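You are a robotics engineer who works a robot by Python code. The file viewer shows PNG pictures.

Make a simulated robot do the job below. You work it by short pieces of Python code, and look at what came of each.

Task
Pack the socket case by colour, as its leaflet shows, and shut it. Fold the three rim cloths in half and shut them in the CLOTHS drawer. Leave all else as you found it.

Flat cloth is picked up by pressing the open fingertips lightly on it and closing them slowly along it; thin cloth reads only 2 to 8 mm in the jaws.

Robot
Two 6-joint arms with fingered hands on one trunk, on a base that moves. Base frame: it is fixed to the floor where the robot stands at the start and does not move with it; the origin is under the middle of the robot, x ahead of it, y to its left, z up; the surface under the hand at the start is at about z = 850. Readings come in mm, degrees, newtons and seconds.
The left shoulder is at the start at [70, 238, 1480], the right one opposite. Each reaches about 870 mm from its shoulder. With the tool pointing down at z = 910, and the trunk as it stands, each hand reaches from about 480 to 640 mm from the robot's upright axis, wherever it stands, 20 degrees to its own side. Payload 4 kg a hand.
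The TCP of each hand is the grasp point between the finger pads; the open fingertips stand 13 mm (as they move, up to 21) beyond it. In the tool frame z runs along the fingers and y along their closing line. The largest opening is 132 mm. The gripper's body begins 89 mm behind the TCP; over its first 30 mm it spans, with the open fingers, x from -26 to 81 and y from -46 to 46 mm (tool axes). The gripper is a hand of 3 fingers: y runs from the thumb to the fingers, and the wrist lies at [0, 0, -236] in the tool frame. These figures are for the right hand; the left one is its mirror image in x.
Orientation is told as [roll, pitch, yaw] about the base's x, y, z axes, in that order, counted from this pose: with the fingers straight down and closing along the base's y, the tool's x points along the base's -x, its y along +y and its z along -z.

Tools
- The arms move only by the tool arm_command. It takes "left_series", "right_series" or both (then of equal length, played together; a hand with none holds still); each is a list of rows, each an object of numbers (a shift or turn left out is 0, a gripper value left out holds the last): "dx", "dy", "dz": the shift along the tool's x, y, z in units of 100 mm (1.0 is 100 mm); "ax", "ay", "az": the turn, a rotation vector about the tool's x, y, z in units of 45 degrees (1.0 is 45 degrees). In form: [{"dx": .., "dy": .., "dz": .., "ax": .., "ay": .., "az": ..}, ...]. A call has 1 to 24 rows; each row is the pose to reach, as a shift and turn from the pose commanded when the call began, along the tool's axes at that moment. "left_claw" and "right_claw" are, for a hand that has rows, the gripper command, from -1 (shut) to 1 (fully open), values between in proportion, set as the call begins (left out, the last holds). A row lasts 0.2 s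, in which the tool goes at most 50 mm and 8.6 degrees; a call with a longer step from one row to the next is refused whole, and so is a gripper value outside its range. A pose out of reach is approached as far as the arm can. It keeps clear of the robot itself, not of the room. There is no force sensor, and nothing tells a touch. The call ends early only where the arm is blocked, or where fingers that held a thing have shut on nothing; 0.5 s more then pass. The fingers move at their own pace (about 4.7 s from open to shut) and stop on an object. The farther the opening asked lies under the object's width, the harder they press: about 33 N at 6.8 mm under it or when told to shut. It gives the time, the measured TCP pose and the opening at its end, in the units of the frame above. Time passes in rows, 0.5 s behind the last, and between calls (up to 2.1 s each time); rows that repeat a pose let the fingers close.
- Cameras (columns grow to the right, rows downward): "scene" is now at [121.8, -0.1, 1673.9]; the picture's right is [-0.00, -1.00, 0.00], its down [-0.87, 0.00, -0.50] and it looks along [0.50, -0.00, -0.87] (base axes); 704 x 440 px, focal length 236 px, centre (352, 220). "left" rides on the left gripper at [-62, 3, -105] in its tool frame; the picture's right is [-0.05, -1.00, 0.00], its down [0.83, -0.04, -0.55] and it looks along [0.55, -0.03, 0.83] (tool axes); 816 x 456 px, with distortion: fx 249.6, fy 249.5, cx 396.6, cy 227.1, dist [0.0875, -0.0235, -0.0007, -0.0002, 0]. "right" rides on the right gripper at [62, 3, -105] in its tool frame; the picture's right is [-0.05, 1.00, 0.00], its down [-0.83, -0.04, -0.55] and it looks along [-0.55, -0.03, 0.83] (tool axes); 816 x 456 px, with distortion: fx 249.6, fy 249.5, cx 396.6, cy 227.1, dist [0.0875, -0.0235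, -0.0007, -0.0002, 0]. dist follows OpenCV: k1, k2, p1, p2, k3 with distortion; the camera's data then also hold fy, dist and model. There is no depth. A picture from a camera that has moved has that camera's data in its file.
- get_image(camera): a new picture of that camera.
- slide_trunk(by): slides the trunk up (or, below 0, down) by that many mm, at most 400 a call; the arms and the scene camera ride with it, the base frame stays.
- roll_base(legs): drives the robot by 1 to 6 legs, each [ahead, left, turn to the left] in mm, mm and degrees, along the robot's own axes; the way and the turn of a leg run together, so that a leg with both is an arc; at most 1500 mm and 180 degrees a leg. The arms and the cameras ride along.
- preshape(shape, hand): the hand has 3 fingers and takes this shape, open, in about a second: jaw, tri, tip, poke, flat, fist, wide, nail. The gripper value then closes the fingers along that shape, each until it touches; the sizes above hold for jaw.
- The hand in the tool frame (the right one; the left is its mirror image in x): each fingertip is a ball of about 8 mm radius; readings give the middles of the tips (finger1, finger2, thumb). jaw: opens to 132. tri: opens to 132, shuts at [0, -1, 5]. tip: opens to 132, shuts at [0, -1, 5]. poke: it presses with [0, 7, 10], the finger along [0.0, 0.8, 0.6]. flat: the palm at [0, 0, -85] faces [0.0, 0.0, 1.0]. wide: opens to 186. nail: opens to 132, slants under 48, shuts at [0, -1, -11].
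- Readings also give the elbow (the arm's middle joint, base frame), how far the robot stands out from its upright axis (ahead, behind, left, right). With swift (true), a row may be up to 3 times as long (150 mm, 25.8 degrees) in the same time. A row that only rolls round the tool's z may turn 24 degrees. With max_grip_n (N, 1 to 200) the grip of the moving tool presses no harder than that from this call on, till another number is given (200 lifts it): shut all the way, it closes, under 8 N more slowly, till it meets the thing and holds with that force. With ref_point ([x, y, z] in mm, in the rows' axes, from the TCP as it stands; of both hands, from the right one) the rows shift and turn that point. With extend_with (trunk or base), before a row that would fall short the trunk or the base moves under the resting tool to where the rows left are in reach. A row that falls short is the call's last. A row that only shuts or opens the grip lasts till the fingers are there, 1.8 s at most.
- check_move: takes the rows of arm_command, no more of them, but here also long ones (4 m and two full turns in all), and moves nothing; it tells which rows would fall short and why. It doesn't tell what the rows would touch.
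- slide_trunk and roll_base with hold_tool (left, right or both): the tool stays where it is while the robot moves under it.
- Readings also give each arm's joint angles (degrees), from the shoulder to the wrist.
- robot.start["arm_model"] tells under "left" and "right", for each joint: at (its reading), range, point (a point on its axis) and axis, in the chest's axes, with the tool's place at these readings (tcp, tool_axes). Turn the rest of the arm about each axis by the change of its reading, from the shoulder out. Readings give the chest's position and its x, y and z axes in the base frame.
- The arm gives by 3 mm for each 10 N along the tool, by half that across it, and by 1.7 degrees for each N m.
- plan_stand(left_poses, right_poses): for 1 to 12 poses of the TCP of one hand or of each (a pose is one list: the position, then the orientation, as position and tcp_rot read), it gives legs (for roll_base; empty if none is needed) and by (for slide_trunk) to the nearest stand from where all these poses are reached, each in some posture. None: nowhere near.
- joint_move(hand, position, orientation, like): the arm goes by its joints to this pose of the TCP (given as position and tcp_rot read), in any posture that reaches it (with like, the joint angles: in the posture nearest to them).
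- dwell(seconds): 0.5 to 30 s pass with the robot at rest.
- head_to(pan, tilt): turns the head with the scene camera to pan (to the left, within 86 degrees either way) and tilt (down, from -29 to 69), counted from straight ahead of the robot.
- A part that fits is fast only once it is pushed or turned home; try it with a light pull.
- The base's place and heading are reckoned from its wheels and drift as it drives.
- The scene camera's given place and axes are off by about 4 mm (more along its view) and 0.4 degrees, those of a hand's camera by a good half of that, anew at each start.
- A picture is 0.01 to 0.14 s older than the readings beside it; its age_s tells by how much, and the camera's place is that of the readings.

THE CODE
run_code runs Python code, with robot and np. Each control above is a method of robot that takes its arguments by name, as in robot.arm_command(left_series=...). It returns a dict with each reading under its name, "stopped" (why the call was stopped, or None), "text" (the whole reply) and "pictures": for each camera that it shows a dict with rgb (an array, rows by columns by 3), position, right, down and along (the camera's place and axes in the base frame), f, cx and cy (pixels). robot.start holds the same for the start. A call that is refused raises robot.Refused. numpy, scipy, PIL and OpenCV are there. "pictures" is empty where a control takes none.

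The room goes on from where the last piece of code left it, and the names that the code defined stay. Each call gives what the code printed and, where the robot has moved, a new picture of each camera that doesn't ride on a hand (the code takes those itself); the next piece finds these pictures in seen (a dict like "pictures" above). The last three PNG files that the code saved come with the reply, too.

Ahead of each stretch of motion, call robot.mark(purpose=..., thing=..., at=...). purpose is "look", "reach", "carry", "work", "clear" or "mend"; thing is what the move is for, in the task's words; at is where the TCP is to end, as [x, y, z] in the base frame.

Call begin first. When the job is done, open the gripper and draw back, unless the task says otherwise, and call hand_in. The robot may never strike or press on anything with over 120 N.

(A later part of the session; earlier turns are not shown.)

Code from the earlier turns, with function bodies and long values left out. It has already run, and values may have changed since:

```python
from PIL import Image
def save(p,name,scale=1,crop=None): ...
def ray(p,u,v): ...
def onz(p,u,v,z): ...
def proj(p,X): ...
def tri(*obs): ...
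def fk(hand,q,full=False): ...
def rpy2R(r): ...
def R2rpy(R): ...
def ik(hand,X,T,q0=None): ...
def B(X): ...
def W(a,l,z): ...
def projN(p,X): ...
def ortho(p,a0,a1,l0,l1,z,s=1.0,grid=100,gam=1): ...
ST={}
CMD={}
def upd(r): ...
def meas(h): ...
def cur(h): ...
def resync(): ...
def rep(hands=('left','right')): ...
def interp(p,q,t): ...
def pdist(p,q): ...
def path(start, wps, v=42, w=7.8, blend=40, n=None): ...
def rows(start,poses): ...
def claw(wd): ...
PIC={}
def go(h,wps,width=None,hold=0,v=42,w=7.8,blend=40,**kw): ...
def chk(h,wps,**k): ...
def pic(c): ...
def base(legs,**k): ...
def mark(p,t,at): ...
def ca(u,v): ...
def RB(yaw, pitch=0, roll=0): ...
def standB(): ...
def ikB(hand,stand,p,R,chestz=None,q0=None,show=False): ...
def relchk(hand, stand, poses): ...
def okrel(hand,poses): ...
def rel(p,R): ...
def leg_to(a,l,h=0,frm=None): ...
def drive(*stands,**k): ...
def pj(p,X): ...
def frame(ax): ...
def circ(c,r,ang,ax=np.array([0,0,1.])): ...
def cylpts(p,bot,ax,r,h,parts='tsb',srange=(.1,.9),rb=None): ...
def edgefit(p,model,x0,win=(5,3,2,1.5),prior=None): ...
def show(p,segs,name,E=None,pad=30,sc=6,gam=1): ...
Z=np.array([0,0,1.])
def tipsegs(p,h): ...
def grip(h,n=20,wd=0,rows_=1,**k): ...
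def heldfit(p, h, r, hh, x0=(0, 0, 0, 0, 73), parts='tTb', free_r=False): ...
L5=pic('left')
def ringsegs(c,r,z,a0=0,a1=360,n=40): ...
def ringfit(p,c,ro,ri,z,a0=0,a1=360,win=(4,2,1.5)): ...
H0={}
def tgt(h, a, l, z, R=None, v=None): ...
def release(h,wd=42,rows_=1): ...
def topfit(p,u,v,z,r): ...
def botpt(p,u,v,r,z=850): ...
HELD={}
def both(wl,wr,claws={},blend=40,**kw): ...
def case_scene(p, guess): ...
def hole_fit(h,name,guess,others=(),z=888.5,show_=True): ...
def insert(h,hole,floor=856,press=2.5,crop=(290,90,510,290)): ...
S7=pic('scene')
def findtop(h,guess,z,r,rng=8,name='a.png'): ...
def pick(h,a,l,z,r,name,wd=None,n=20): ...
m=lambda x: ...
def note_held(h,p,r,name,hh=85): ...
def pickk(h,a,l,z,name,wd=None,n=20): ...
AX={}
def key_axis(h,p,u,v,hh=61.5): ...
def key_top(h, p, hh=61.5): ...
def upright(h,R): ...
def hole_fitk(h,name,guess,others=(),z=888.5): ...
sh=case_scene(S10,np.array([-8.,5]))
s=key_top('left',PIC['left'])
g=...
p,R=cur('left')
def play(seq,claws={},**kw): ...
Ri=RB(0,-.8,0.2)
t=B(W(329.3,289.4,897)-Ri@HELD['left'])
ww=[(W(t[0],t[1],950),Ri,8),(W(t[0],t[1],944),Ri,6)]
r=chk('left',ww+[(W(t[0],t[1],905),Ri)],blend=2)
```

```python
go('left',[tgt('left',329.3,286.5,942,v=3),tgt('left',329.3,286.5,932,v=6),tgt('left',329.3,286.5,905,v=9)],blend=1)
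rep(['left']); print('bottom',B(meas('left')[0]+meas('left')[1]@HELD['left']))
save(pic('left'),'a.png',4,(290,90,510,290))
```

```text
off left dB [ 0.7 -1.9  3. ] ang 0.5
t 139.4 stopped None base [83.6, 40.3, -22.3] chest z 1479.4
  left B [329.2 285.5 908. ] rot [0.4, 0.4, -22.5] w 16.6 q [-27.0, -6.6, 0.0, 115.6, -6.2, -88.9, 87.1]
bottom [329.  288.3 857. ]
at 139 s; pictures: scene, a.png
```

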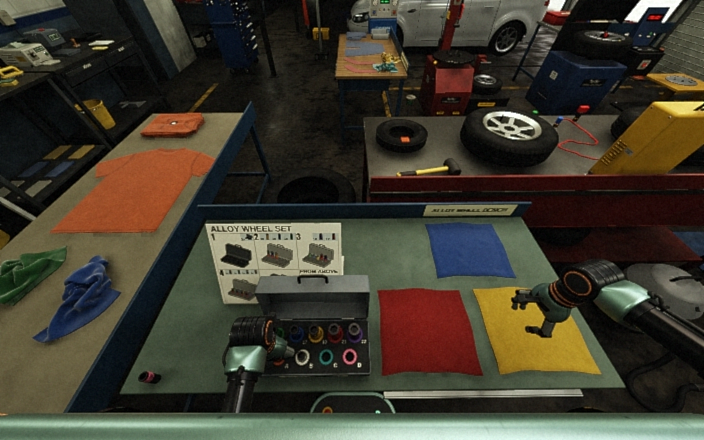

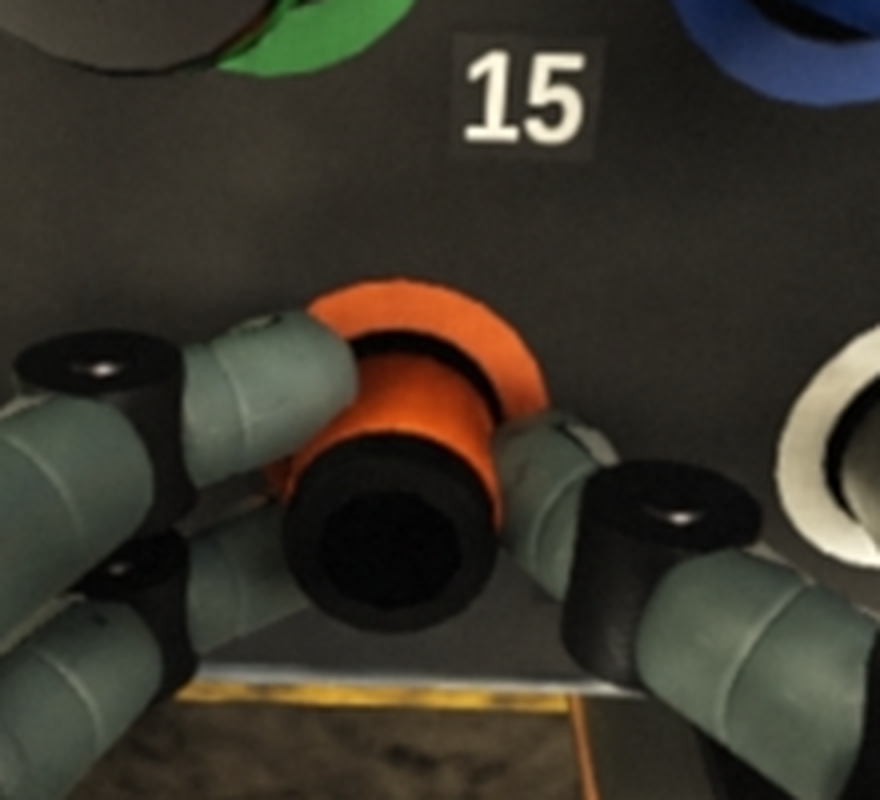

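```python
S11=pic('scene'); pk=B(onz(S11,144,376.5,911.5)); print(pk)
m=lambda x: cylpts(L5,W(x[0],x[1],850),Z,11.9,61.5,'tsb'); t=B(onz(L5,919/2,797/2,911.5)); x,e,E=edgefit(L5,m,t[:2]); print('pink in the frame of shift (-8.6,3.9):',x,e)
pk=x+np.array([-12.3,4.6])-[-8.6,3.9]; print(pk)
ww=[(W(329,292,950),RB(0),25),(W(310,400,965),RB(0)),(W(pk[0],pk[1],955),RB(0))]
r=chk('left',ww+[(W(pk[0],pk[1],901),RB(0))],blend=15)
for z in (955,930,901): ikB('left',standB(),(pk[0],pk[1],z),RB(0),show=True,q0=[-49.6,88.1,0,106.9,69.5,-44,114.7])
```

```text
[279.8 644.2 911.5]
pink in the frame of shift (-8.6,3.9): [281.6 653.2] 0.341977213789332
[277.9 653.9]
left hand would fall short: row 8, 9, 10, 11, 12 (row 8: the arm can't take that pose from this posture; short by 7.0 mm and 0.0 degrees; another posture of the arm reaches the last pose; with extend_with the robot looks for a place from which the rows are in reach)
left fingertips at the last pose, as now bent (base frame): [[523.0, 508.0, 896.0], [502.0, 519.0, 896.0], [501.0, 485.0, 897.0]]
left [277.9 653.9 955. ] q [-62.   90.    0.   90.2  90.2 -29.4  89.8] err 20.0 elbow [ 143.9  627.5 1453.4] wrist [ 292.2  656.7 1174.9]
left [277.9 653.9 930. ] q [-60.4  85.6   0.   90.5  84.7 -29.7  90.9] err 0.0 elbow [ 123.5  626.5 1441.7] wrist [ 277.9  653.8 1166.4]
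left [277.9 653.9 901. ] q [-42.9  66.6   0.   85.   71.1 -45.3  83.5] err 0.0 elbow [  65.2  601.  1366.2] wrist [ 277.9  653.8 1137.4]
at 139 s; pictures: scene
```

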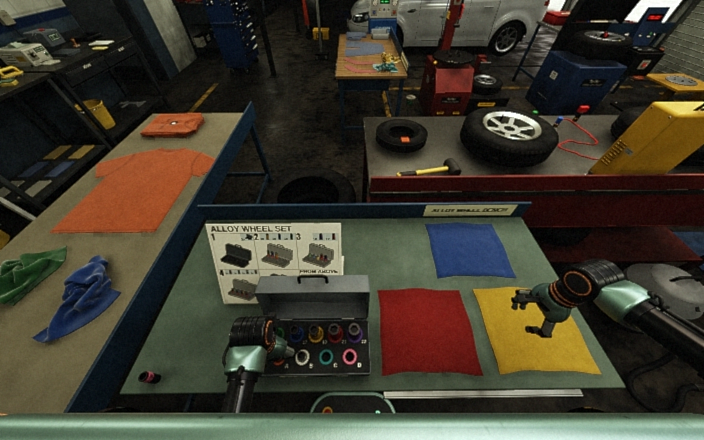

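```python
mark("clear","orange key A",rel((365,370,985),RB(0))[0])
release('left',38,3); p,R=cur('left')
go('left',[(p+W(0,2,42),R,25),(W(350,340,975),RB(0)),rel((365,375,985),RB(0))],blend=12)
mark("reach","teal key C",W(720,614,960))
drive((172,285,0)); rep(['left'])
ww=[(W(650,640,975),RB(0)),(W(719,612,960),RB(0))]
r=chk('left',ww+[(W(719,612,901),RB(0))])
if 'fall short' not in r['text']:
    go('left',ww,width=48); rep(['left'])
    x=findtop('left',(719,612),911.5,11.9,rng=12)
```

```text
stand [172.7 278.7   0. ] None
t 145.6 stopped None base [265.9, 191.8, -22.4] chest z 1479.3
  left B [534.6 653.8 983.8] rot [0.0, 0.0, -22.0] w 38.9 q [-11.2, 34.4, 0.0, 110.5, 33.8, -95.7, 101.8]
every row is in reach
left fingertips at the last pose, as now bent (base frame): [[919.0, 312.0, 897.0], [897.0, 321.0, 897.0], [887.0, 266.0, 898.0]]
t 148.0 stopped None base [265.8, 191.7, -22.4] chest z 1479.3
  left B [719.3 611.9 960.7] rot [-0.1, -0.1, -22.5] w 47.9 q [24.9, 11.8, 0.0, 68.3, 10.8, -93.4, 85.6]
top [714.9 609.   12.3] 0.37 TCP [719.3 611.9 960.7]
at 148 s; pictures: scene, a.png
```

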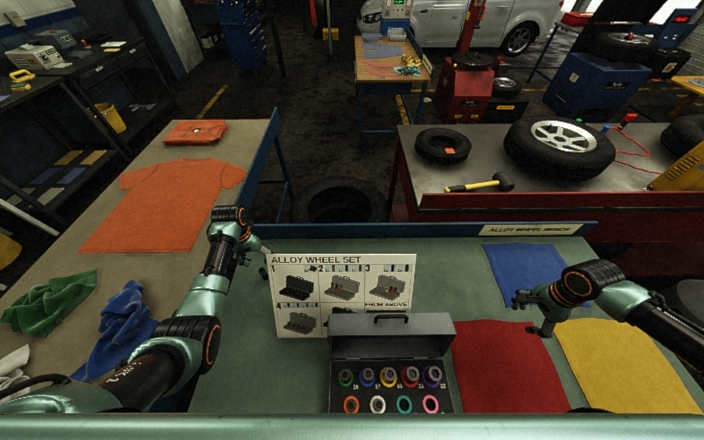

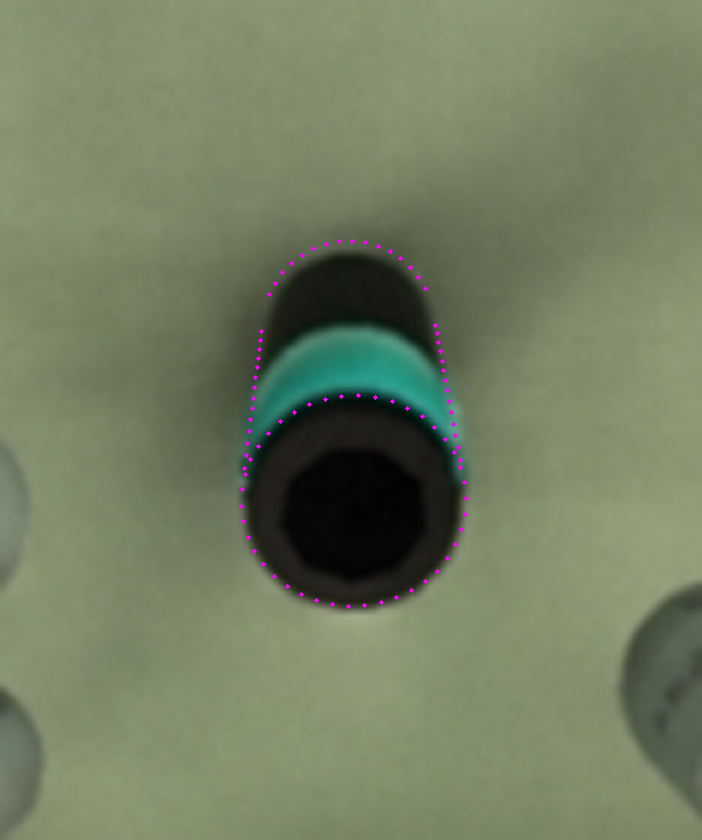

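```python
pickk('left',714.2,605.9,902,'teal')
s=key_top('left',PIC['left']); show(PIC['left'],s,'b.png',pad=40)
if 12<ST['left_grip_width']<24:
    Ri=upright('left',RB(0))
    mark("carry","teal key C",W(330,152,907))
    ww=[(W(712,612,965),RB(0),28),(W(620,630,1000),Ri),rel((285,310,1005),Ri)]
    r=chk('left',ww)
    if 'fall short' not in r['text']:
        go('left',ww,blend=30)
        drive((30,-140,0)); rep(['left'])
        S12=pic('scene'); sh=case_scene(S12,np.array([-10.,12])); print(sh)
        g=sh+[-1,-1.5]; c=H0['teal'][:2]+g; hov=W(c[0],c[1],902)-Ri@HELD['left']
        go('left',[(hov+Z*25,Ri,30),(hov,Ri,18)],blend=12); rep(['left'])
        x=hole_fitk('left','teal',g,['pink'])
```

```text
grip 17.3 [[-12.1, 14.5, 4.9], [12.0, 15.1, 4.4], [0.1, -17.5, 3.3]] t 151.5
t 151.5 stopped None base [265.8, 191.7, -22.4] chest z 1479.3
  left B [714.6 605.7 902.7] rot [-0.1, -0.1, -22.5] w 17.3 q [25.4, 9.9, 0.0, 57.4, 9.2, -83.0, 84.5]
teal bottom in tool [ 0.1 -0.4 52.7] score 51
top-bottom [-1.7  0.8 61.5]
every row is in reach
left fingertips at the last pose, as now bent (base frame): [[663.0, 378.0, 1001.0], [641.0, 388.0, 1001.0], [640.0, 353.0, 1002.0]]
stand [  36.4 -131.     0.2] None
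t 157.2 stopped None base [-16.3, -135.0, -22.2] chest z 1479.3
  left B [ 319.6  177.9 1006.3] rot [0.7, 1.4, -22.1] w 16.9 q [-23.0, 27.4, 0.0, 128.3, 25.4, -103.0, 106.9]
[-9.  9.]
t 158.6 stopped None base [-16.3, -135.0, -22.2] chest z 1479.3
  left B [334.1 148.4 953.8] rot [0.6, 1.6, -22.5] w 16.9 q [-20.1, 11.4, 0.0, 118.9, 10.4, -99.9, 95.0]
teal [333.4 149.8  20.4  13.9] 0.02 shift [-8.6  9.6]
pink [334.8  77.5  20.6  13.9] 0.11 shift [-7.5  9.3]
key bottom [332.5 148.5 901.1] axis [ 0.1 -0.  61. ]
at 159 s; pictures: scene, b.png, a.png
```

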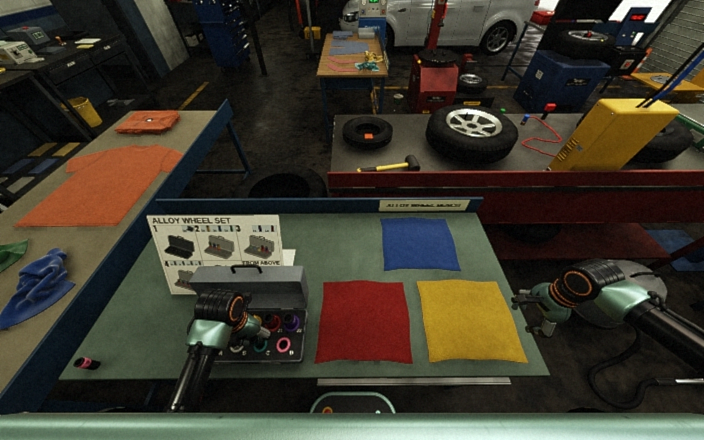

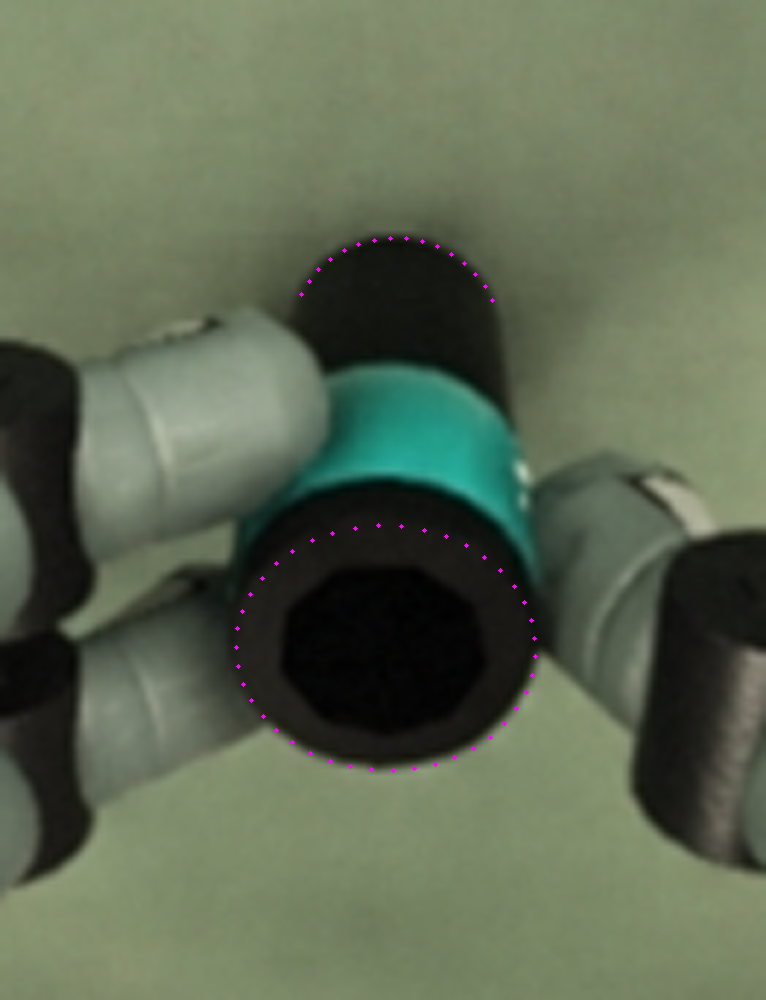

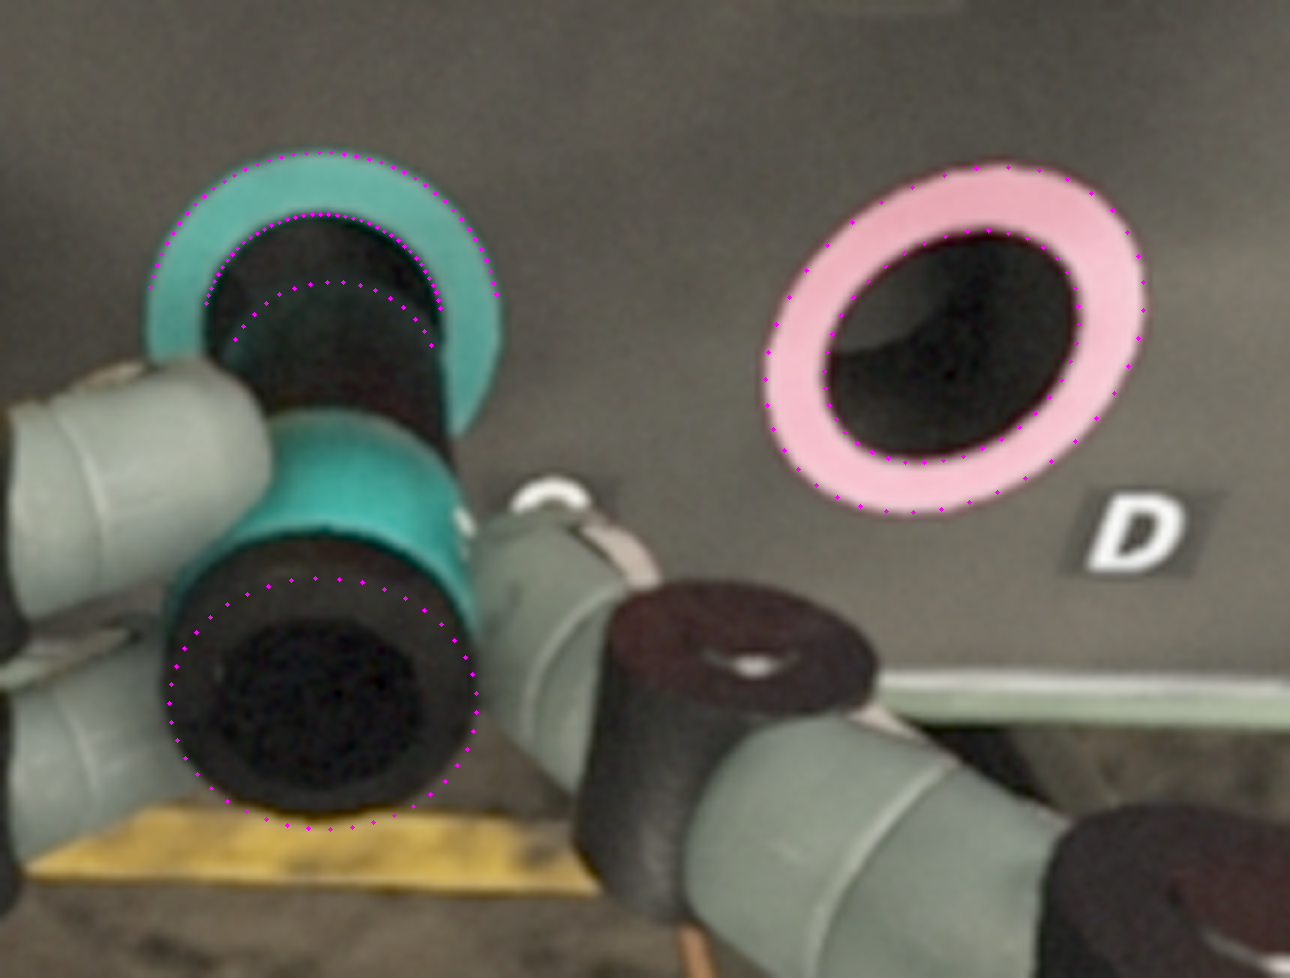

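```python
mark("work","teal key C",W(335,149.5,907))
insert('left',(333.3,149.6),press=2)
```

```text
off left dB [0.  0.2 2.5] ang 0.1
t 160.3 stopped None base [-16.3, -135.0, -22.2] chest z 1479.4
  left B [334.3 148.8 909.2] rot [0.6, 1.5, -22.5] w 17.3 q [-19.8, 9.5, 0.0, 110.6, 8.4, -92.1, 92.8]
bottom z [332.8 149.  856.5]
at 160 s; pictures: scene, a.png
```

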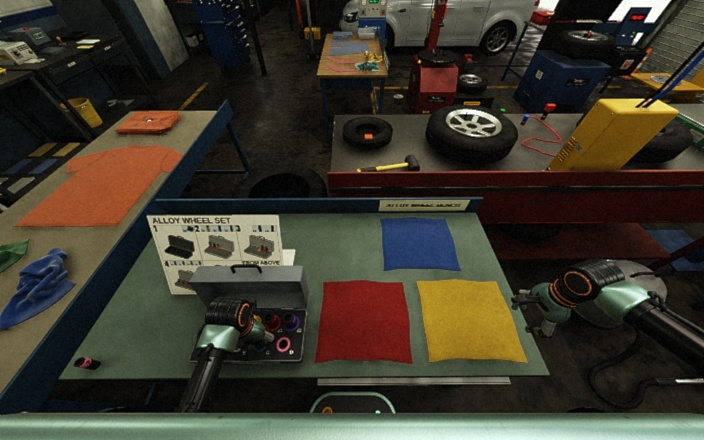

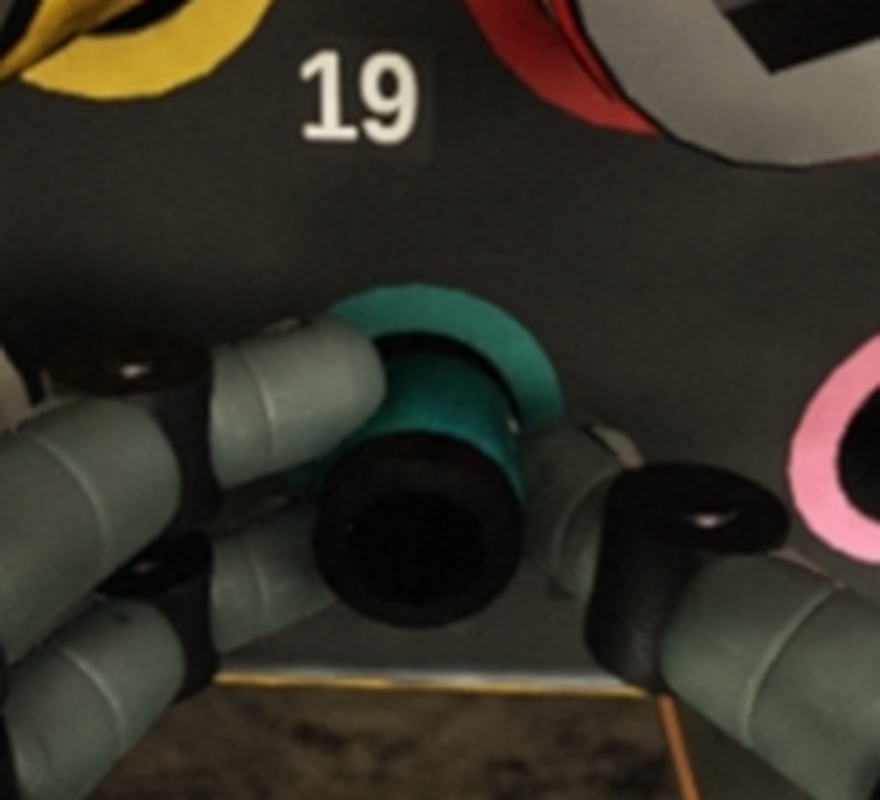

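```python
mark("clear","teal key C",rel((320,440,975),RB(0))[0])
release('left',38,3); p,R=cur('left')
go('left',[(p+W(0,0,55),R,25),rel((320,440,980),RB(0))],blend=14)
mark("reach","pink key D",W(281,650,960))
drive((-80,165,0)); rep(['left'])
S13=pic('scene'); sh=case_scene(S13,np.array([-8.,3])); print(sh)
o=np.array([281.6,652])+sh-[-8,6]
go('left',[(W(o[0],o[1]-2,960),RB(0))],width=48); rep(['left'])
x=findtop('left',o,911.5,11.9,rng=12)
```

```text
stand [-77.6 153.1   0.2] None
t 166.5 stopped None base [-13.4, 171.1, -22.2] chest z 1479.3
  left B [243.1 592.  978.6] rot [-0.1, 0.1, -22.7] w 39.2 q [-24.5, 56.0, 0.0, 109.6, 50.7, -77.2, 106.4]
[-7.  1.]
t 168.2 stopped None base [-13.4, 171.1, -22.2] chest z 1479.2
  left B [283.8 644.  960.9] rot [0.0, 0.1, -22.7] w 48.2 q [-13.2, 50.8, 0.0, 93.9, 50.2, -79.3, 92.9]
top [286.6 642.5  10.8] 0.26 TCP [283.8 644.  960.9]
at 168 s; pictures: scene, a.png
```

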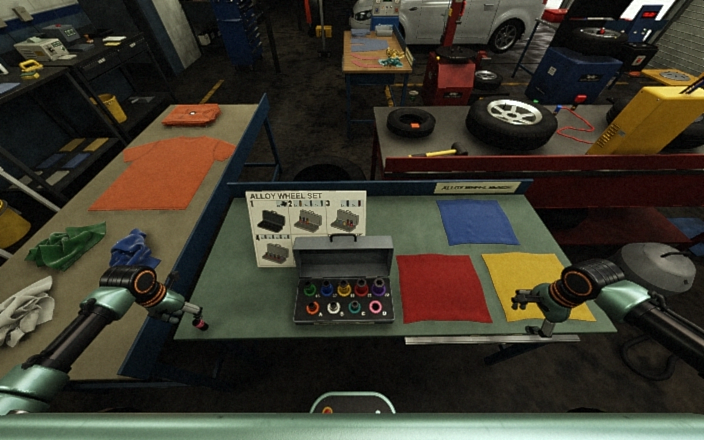

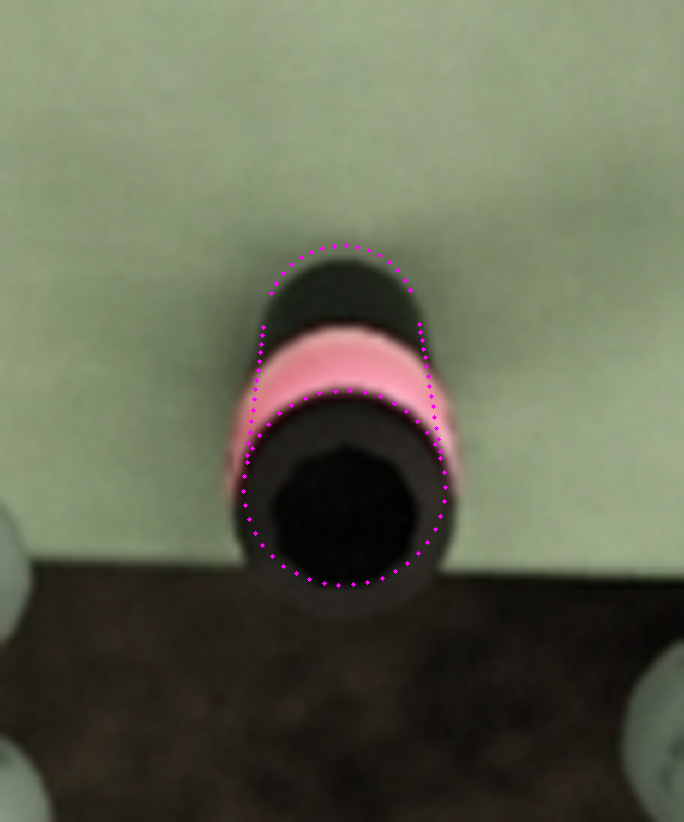

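```python
pickk('left',283.9,640.0,902,'pink')
p=PIC['left']; s=key_top('left',p); show(p,s,'b.png',pad=40,gam=.6)
if 12<ST['left_grip_width']<24:
    Ri=RB(0)
    mark("carry","pink key D",W(335,78,907))
    ww=[(W(285,638,965),Ri,28),rel((440,300,1000),Ri)]
    r=chk('left',ww)
    if 'fall short' not in r['text']:
        go('left',ww,blend=30)
        drive((-150,-185,0)); rep(['left'])
        S14=pic('scene'); sh=case_scene(S14,np.array([-8.,10])); print(sh)
```

```text
grip 16.2 [[-10.9, 15.2, 5.9], [12.0, 15.2, 4.9], [0.1, -16.9, 4.3]] t 171.9
t 171.9 stopped None base [-13.4, 171.1, -22.2] chest z 1479.2
  left B [283.6 640.3 902.8] rot [0.0, 0.1, -22.7] w 16.2 q [-9.2, 41.0, 0.0, 84.1, 41.8, -76.4, 85.8]
pink bottom in tool [-1.1  0.  52.8] score 53
top-bottom [ 3.5  1.5 61.5]
every row is in reach
left fingertips at the last pose, as now bent (base frame): [[524.0, 291.0, 996.0], [502.0, 300.0, 996.0], [501.0, 266.0, 997.0]]
stand [-156.  -175.3   -0.5] None
t 176.9 stopped None base [-211.0, -102.6, -22.9] chest z 1479.3
  left B [ 288.6  118.5 1001.4] rot [0.2, 0.0, -22.6] w 16.2 q [5.4, 13.1, 0.0, 102.4, 13.6, -107.3, 93.3]
[-5. 14.]
at 177 s; pictures: scene, b.png
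```

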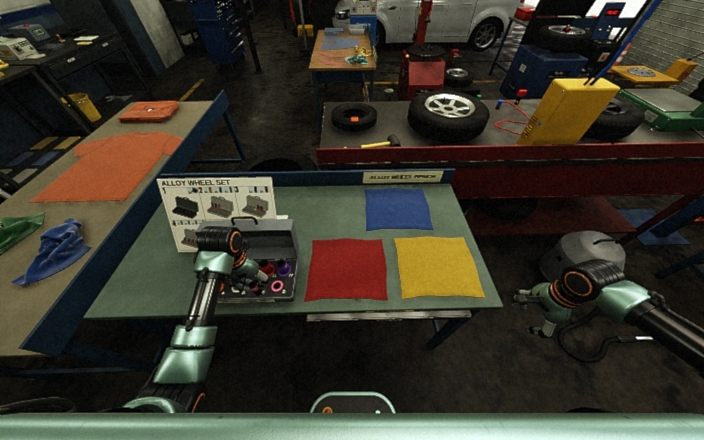

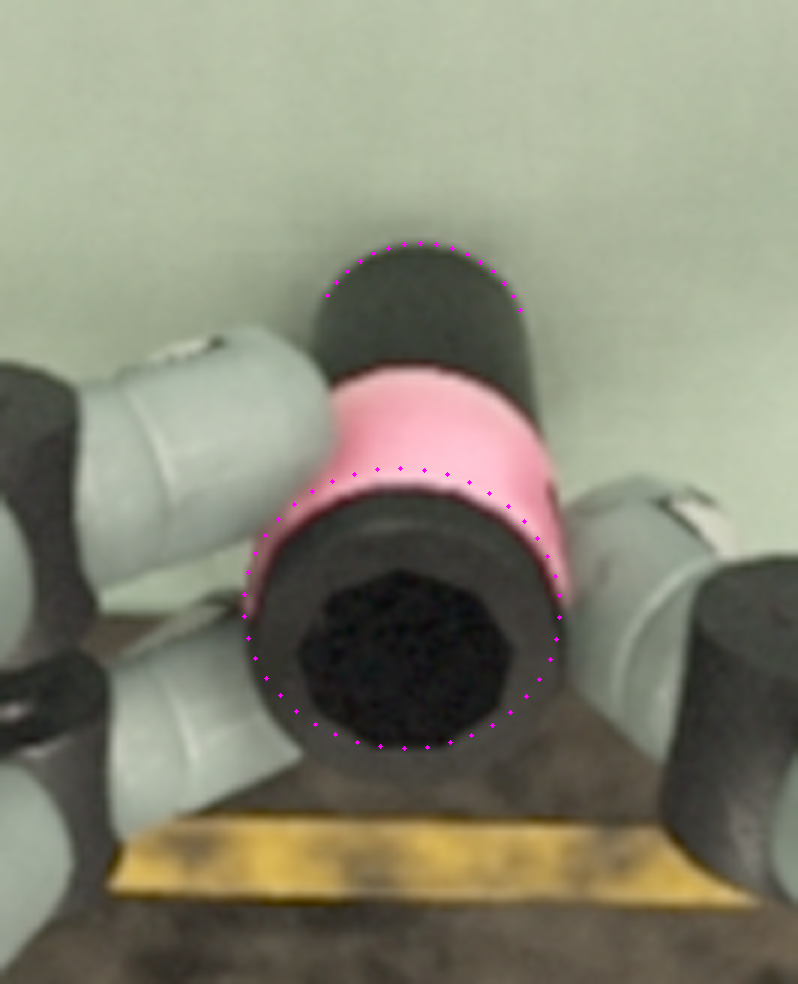

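```python
a=RB(0).T@W(-.4,1.2,61.5); AX['left']=a/np.linalg.norm(a)
Ri=upright('left',RB(0)); g=sh+[-1,0]; c=H0['pink'][:2]+g; hov=W(c[0],c[1],902)-Ri@HELD['left']
go('left',[(hov+Z*25,Ri,30),(hov,Ri,18)],blend=12); rep(['left'])
x=hole_fitk('left','pink',g)
```

```text
t 178.3 stopped None base [-211.0, -102.6, -22.9] chest z 1479.3
  left B [335.3  82.4 953.7] rot [0.9, 0.3, -22.5] w 16.2 q [12.8, 3.7, 0.0, 85.6, 2.7, -98.6, 90.0]
pink [337.4  83.   20.3  13.8] 0.12 shift [-5.  14.9]
key bottom [336.1  83.2 900.9] axis [-0.1  0.2 61. ]
at 178 s; pictures: scene, a.png
```

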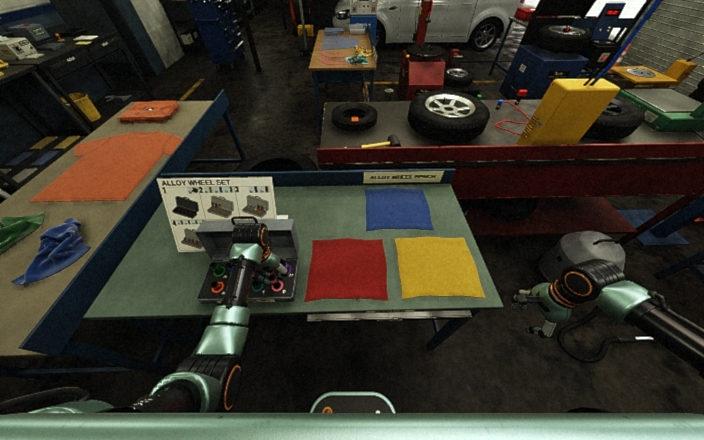

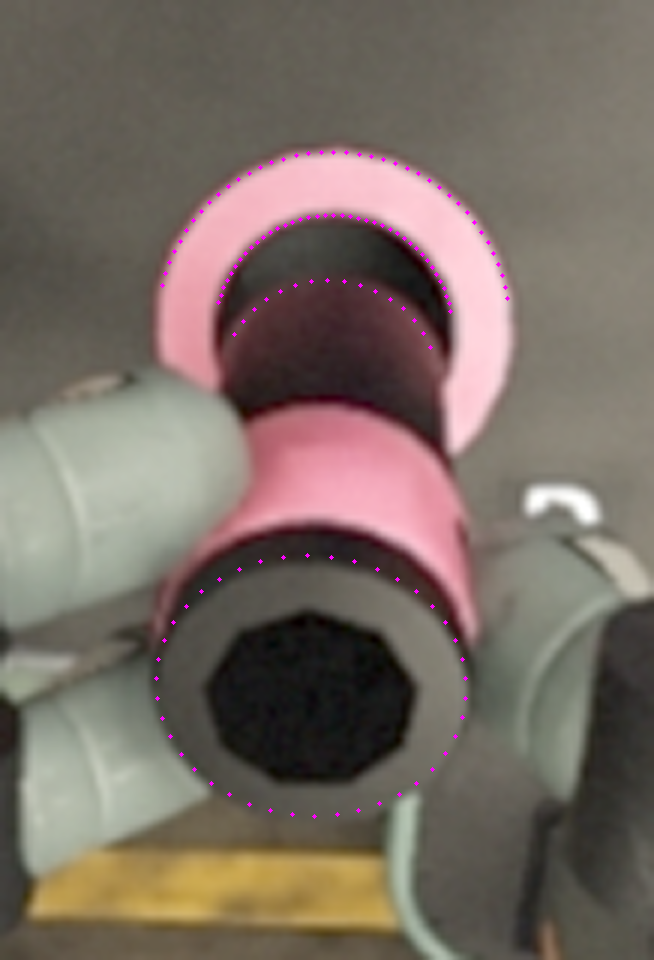

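```python
mark("work","pink key D",W(336.5,82.4,907))
insert('left',(337.3,83.1),press=2)
def crop(p,box,s,gam=.8):
    im=((np.asarray(p['rgb'])/255.)**gam*255).astype(np.uint8)
    return np.asarray(Image.fromarray(im).crop(box).resize((int((box[2]-box[0])*s),int((box[3]-box[1])*s)),Image.LANCZOS))
Image.fromarray(np.vstack([crop(S7,(290,322,440,412),8),crop(S13,(275,226,425,300),8)])).save('b.png')
print(case_scene(S7,np.array([-10.,3])))
```

```text
off left dB [0.4 0.8 2.6] ang 0.3
t 180.1 stopped None base [-211.0, -102.6, -22.9] chest z 1479.4
  left B [337.1  81.9 909.4] rot [1.0, 0.1, -22.5] w 16.6 q [13.4, 3.2, 0.0, 76.7, 2.2, -90.1, 89.7]
bottom z [338.1  82.8 856.6]
[-12.   3.]
at 180 s; pictures: scene, a.png, b.png
```

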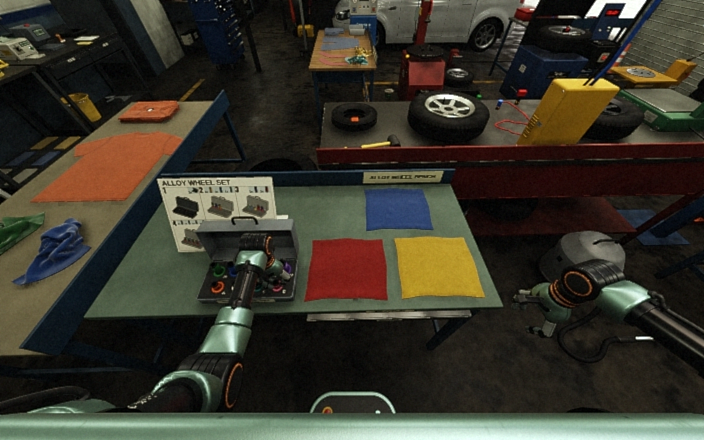

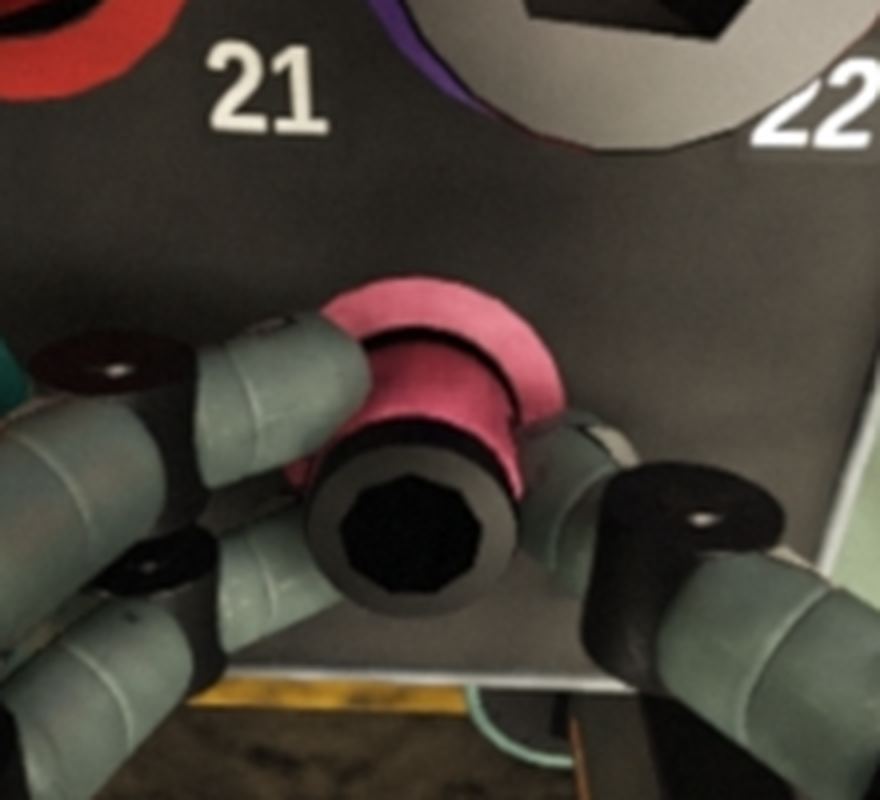

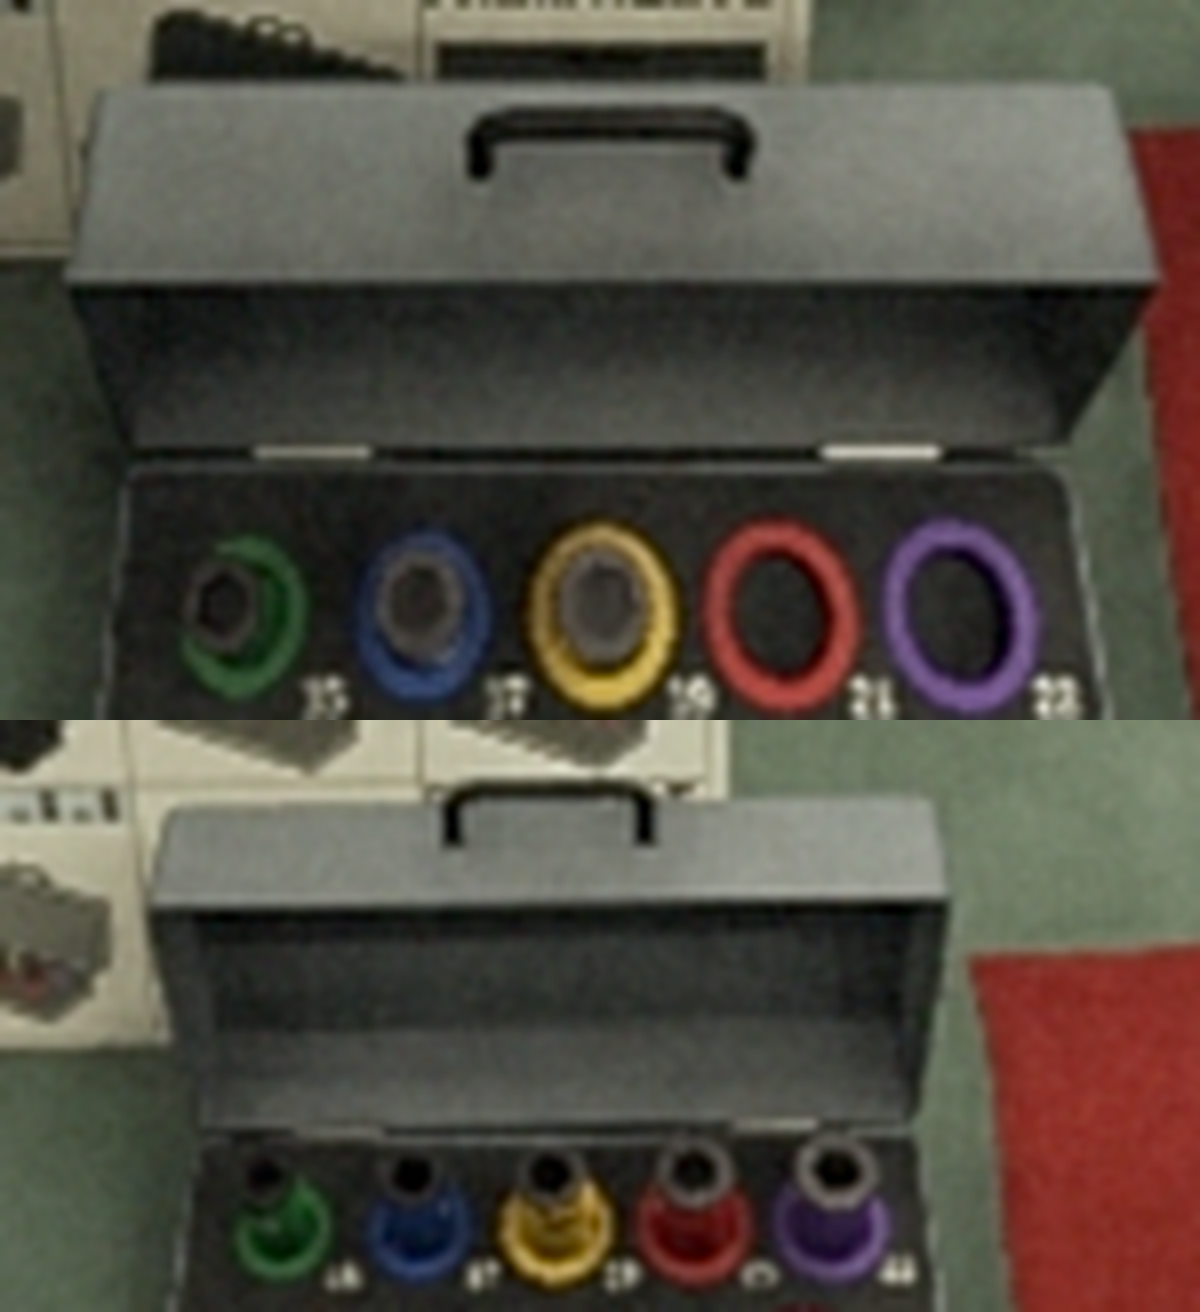

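```python
def shifted(p,s):
    q=dict(p); q['position']=np.array(p['position'])-W(s[0],s[1],0); return q
A7=shifted(S7,(-12,3)); A13=shifted(S13,(-7,1))
def t2(a,b): 
    X,e=tri((A7,290+a[0]/8,322+a[1]/8),(A13,275+b[0]/8,226+(b[1]-720)/8)); return B(X),e
for n,a,b in [('bar',(612,120),(549,789)),('postL',(480,172),(452,841)),('postR',(737,172),(646,839)),('rimL',(66,281),(153,906)),('rimR',(1160,280),(950,900)),('backR',(1105,86),(932,797)),('hingeR',(882,452),(778,1126)),('hingeL',(313,452),(332,1131)),('yellow',(603,617),(556,1225))]: print(n,*t2(a,b))
print('hinge from L5',B(onz(L5,657/2,180/2,890))-[-8.6,3.9,0],B(onz(L5,669/2,303/2,890))-[-8.6,3.9,0])
print('front edge',B(onz(L5,1130/2,190/2,888))-[-8.6,3.9,0],'back edge',B(onz(L5,672/2,200/2,888))-[-8.6,3.9,0])
```

```text
bar [ 516.1  177.7 1063.3] [0.6, 0.6]
postL [ 506.5  218.1 1040.3] [0.9, 0.9]
postR [ 507.1  138.  1040.5] [0.5, 0.5]
rimL [ 476.9  340.4 1036.9] [1.4, 1.4]
rimR [ 478.7   13.8 1038.2] [1.5, 1.5]
backR [ 535.5   15.4 1030.4] [0.2, 0.2]
hingeR [450.4  77.  893.7] [0.2, 0.2]
hingeL [448.6 278.  894.1] [2.0, 2.0]
yellow [403.4 176.7 894. ] [0.8, 0.8]
hinge from L5 [451.6 258.9 890. ] [451.4 299.7 890. ]
front edge [291.4 254.6 888. ] back edge [447.5 264.8 888. ]
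at 180 s; pictures: none, as the robot has not moved
```

```python
HG=np.array([446.5,889.]); BAR=np.array([513.,1058.]); LC=191.5
def lidpose(ang,pitch,back=0,bar=None):
    b=(BAR if bar is None else bar)-HG; c,s=np.cos(np.radians(ang)),np.sin(np.radians(ang)); q=HG+[c*b[0]-s*b[1],s*b[0]+c*b[1]]
    R=RB(-90,pitch); return (W(q[0],LC,q[1])-R[:,2]*(back+5),R)
q0=None
for a in np.linspace(0,101,8):
    P_,R=lidpose(a,12+a*46/101); q0,e=ikB('left',standB(),B(P_),R,show=True,q0=q0)
p,R=cur('left')
ww=[(p+Z*60,R,28),(W(370,130,1020),RB(-45,8)),(W(440,LC,1095),RB(-90,12))]
r=chk('left',ww+[lidpose(0,12,45)]+[lidpose(a,12+a*46/101) for a in np.linspace(0,101,8)])
```

```text
left [ 512.   191.5 1062.9] q [ 43.4  14.7   0.   54.5  12.5 -86.9  -8. ] err 0.0 elbow [ 150.5  141.4 1275.3] wrist [ 462.7  191.4 1294.1]
left [ 467.2  191.5 1074. ] q [ 28.   19.2   0.   79.7  18.8 -89.7  -2.9] err 0.0 elbow [  84.3  165.9 1226.6] wrist [ 391.8  191.4 1298. ]
left [ 421.1  191.5 1073.6] q [ 13.8  25.2   0.   96.8  24.5 -84.8   3.4] err 0.0 elbow [  14.7  197.2 1205.3] wrist [ 320.5  191.5 1287.6]
left [ 376.4  191.5 1061.9] q [ -0.8  32.    0.  108.2  27.5 -73.4  10.5] err 0.0 elbow [ -57.3  231.4 1207.6] wrist [ 252.1  191.5 1262.9]
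left [ 336.1  191.5 1039.4] q [-15.1  37.    0.  114.   24.9 -57.5  17.5] err 0.0 elbow [-120.9  255.  1224.9] wrist [ 189.5  191.5 1224.9]
left [ 302.5  191.5 1007.7] q [-26.   36.5   0.  113.7  17.  -40.8  22.3] err 0.0 elbow [-169.2  253.2 1235.1] wrist [ 135.7  191.5 1175.2]
left [277.9 191.5 968.6] q [-31.3  30.9   0.  107.3   8.4 -24.   23.3] err 0.0 elbow [-200.7  227.4 1229.2] wrist [  93.   191.5 1115.9]
left [263.7 191.5 924.7] q [-30.9  24.    0.   95.2   0.7  -6.5  23.6] err 0.0 elbow [-208.3  193.5 1213.2] wrist [  63.2  191.5 1049.9]
every row is in reach
left fingertips at the last pose, as now bent (base frame): [[324.0, 62.0, 934.0], [332.0, 85.0, 933.0], [311.0, 81.0, 908.0]]
at 180 s; pictures: scene
```

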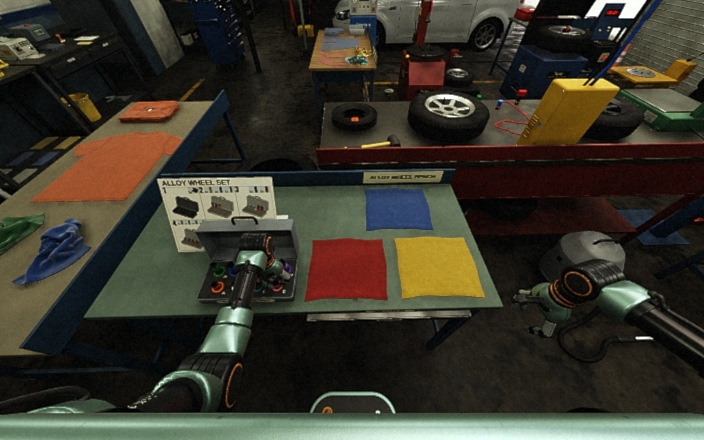

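```python
mark("clear","pink key D",W(370,130,1020))
release('left',38,3); p,R=cur('left')
mark("reach","socket case lid handle",lidpose(0,12)[0])
go('left',[(p+Z*60,R,28),(W(370,130,1020),RB(-45,8)),(W(435,LC,1090),RB(-90,12))],blend=25)
La=pic('left'); save(La,'a.png',2)
go('left',[(W(470,LC,1104),RB(-90,12)),lidpose(0,12,40)],blend=20); rep(['left'])
Lb=pic('left'); save(Lb,'b.png',2)
S15=pic('scene'); save(S15,'s.png',7,(180,200,330,320))
```

```text
off left dB [-0.4  2.9 -0.5] ang 0.3
t 186.2 stopped None base [-211.0, -102.6, -22.9] chest z 1479.3
  left B [ 503.3  193.5 1102. ] rot [11.8, 0.0, -112.2] w 38.5 q [41.6, 16.9, 0.0, 64.7, 14.6, -95.2, -6.4]
at 186 s; pictures: scene, a.png, b.png, s.png
```

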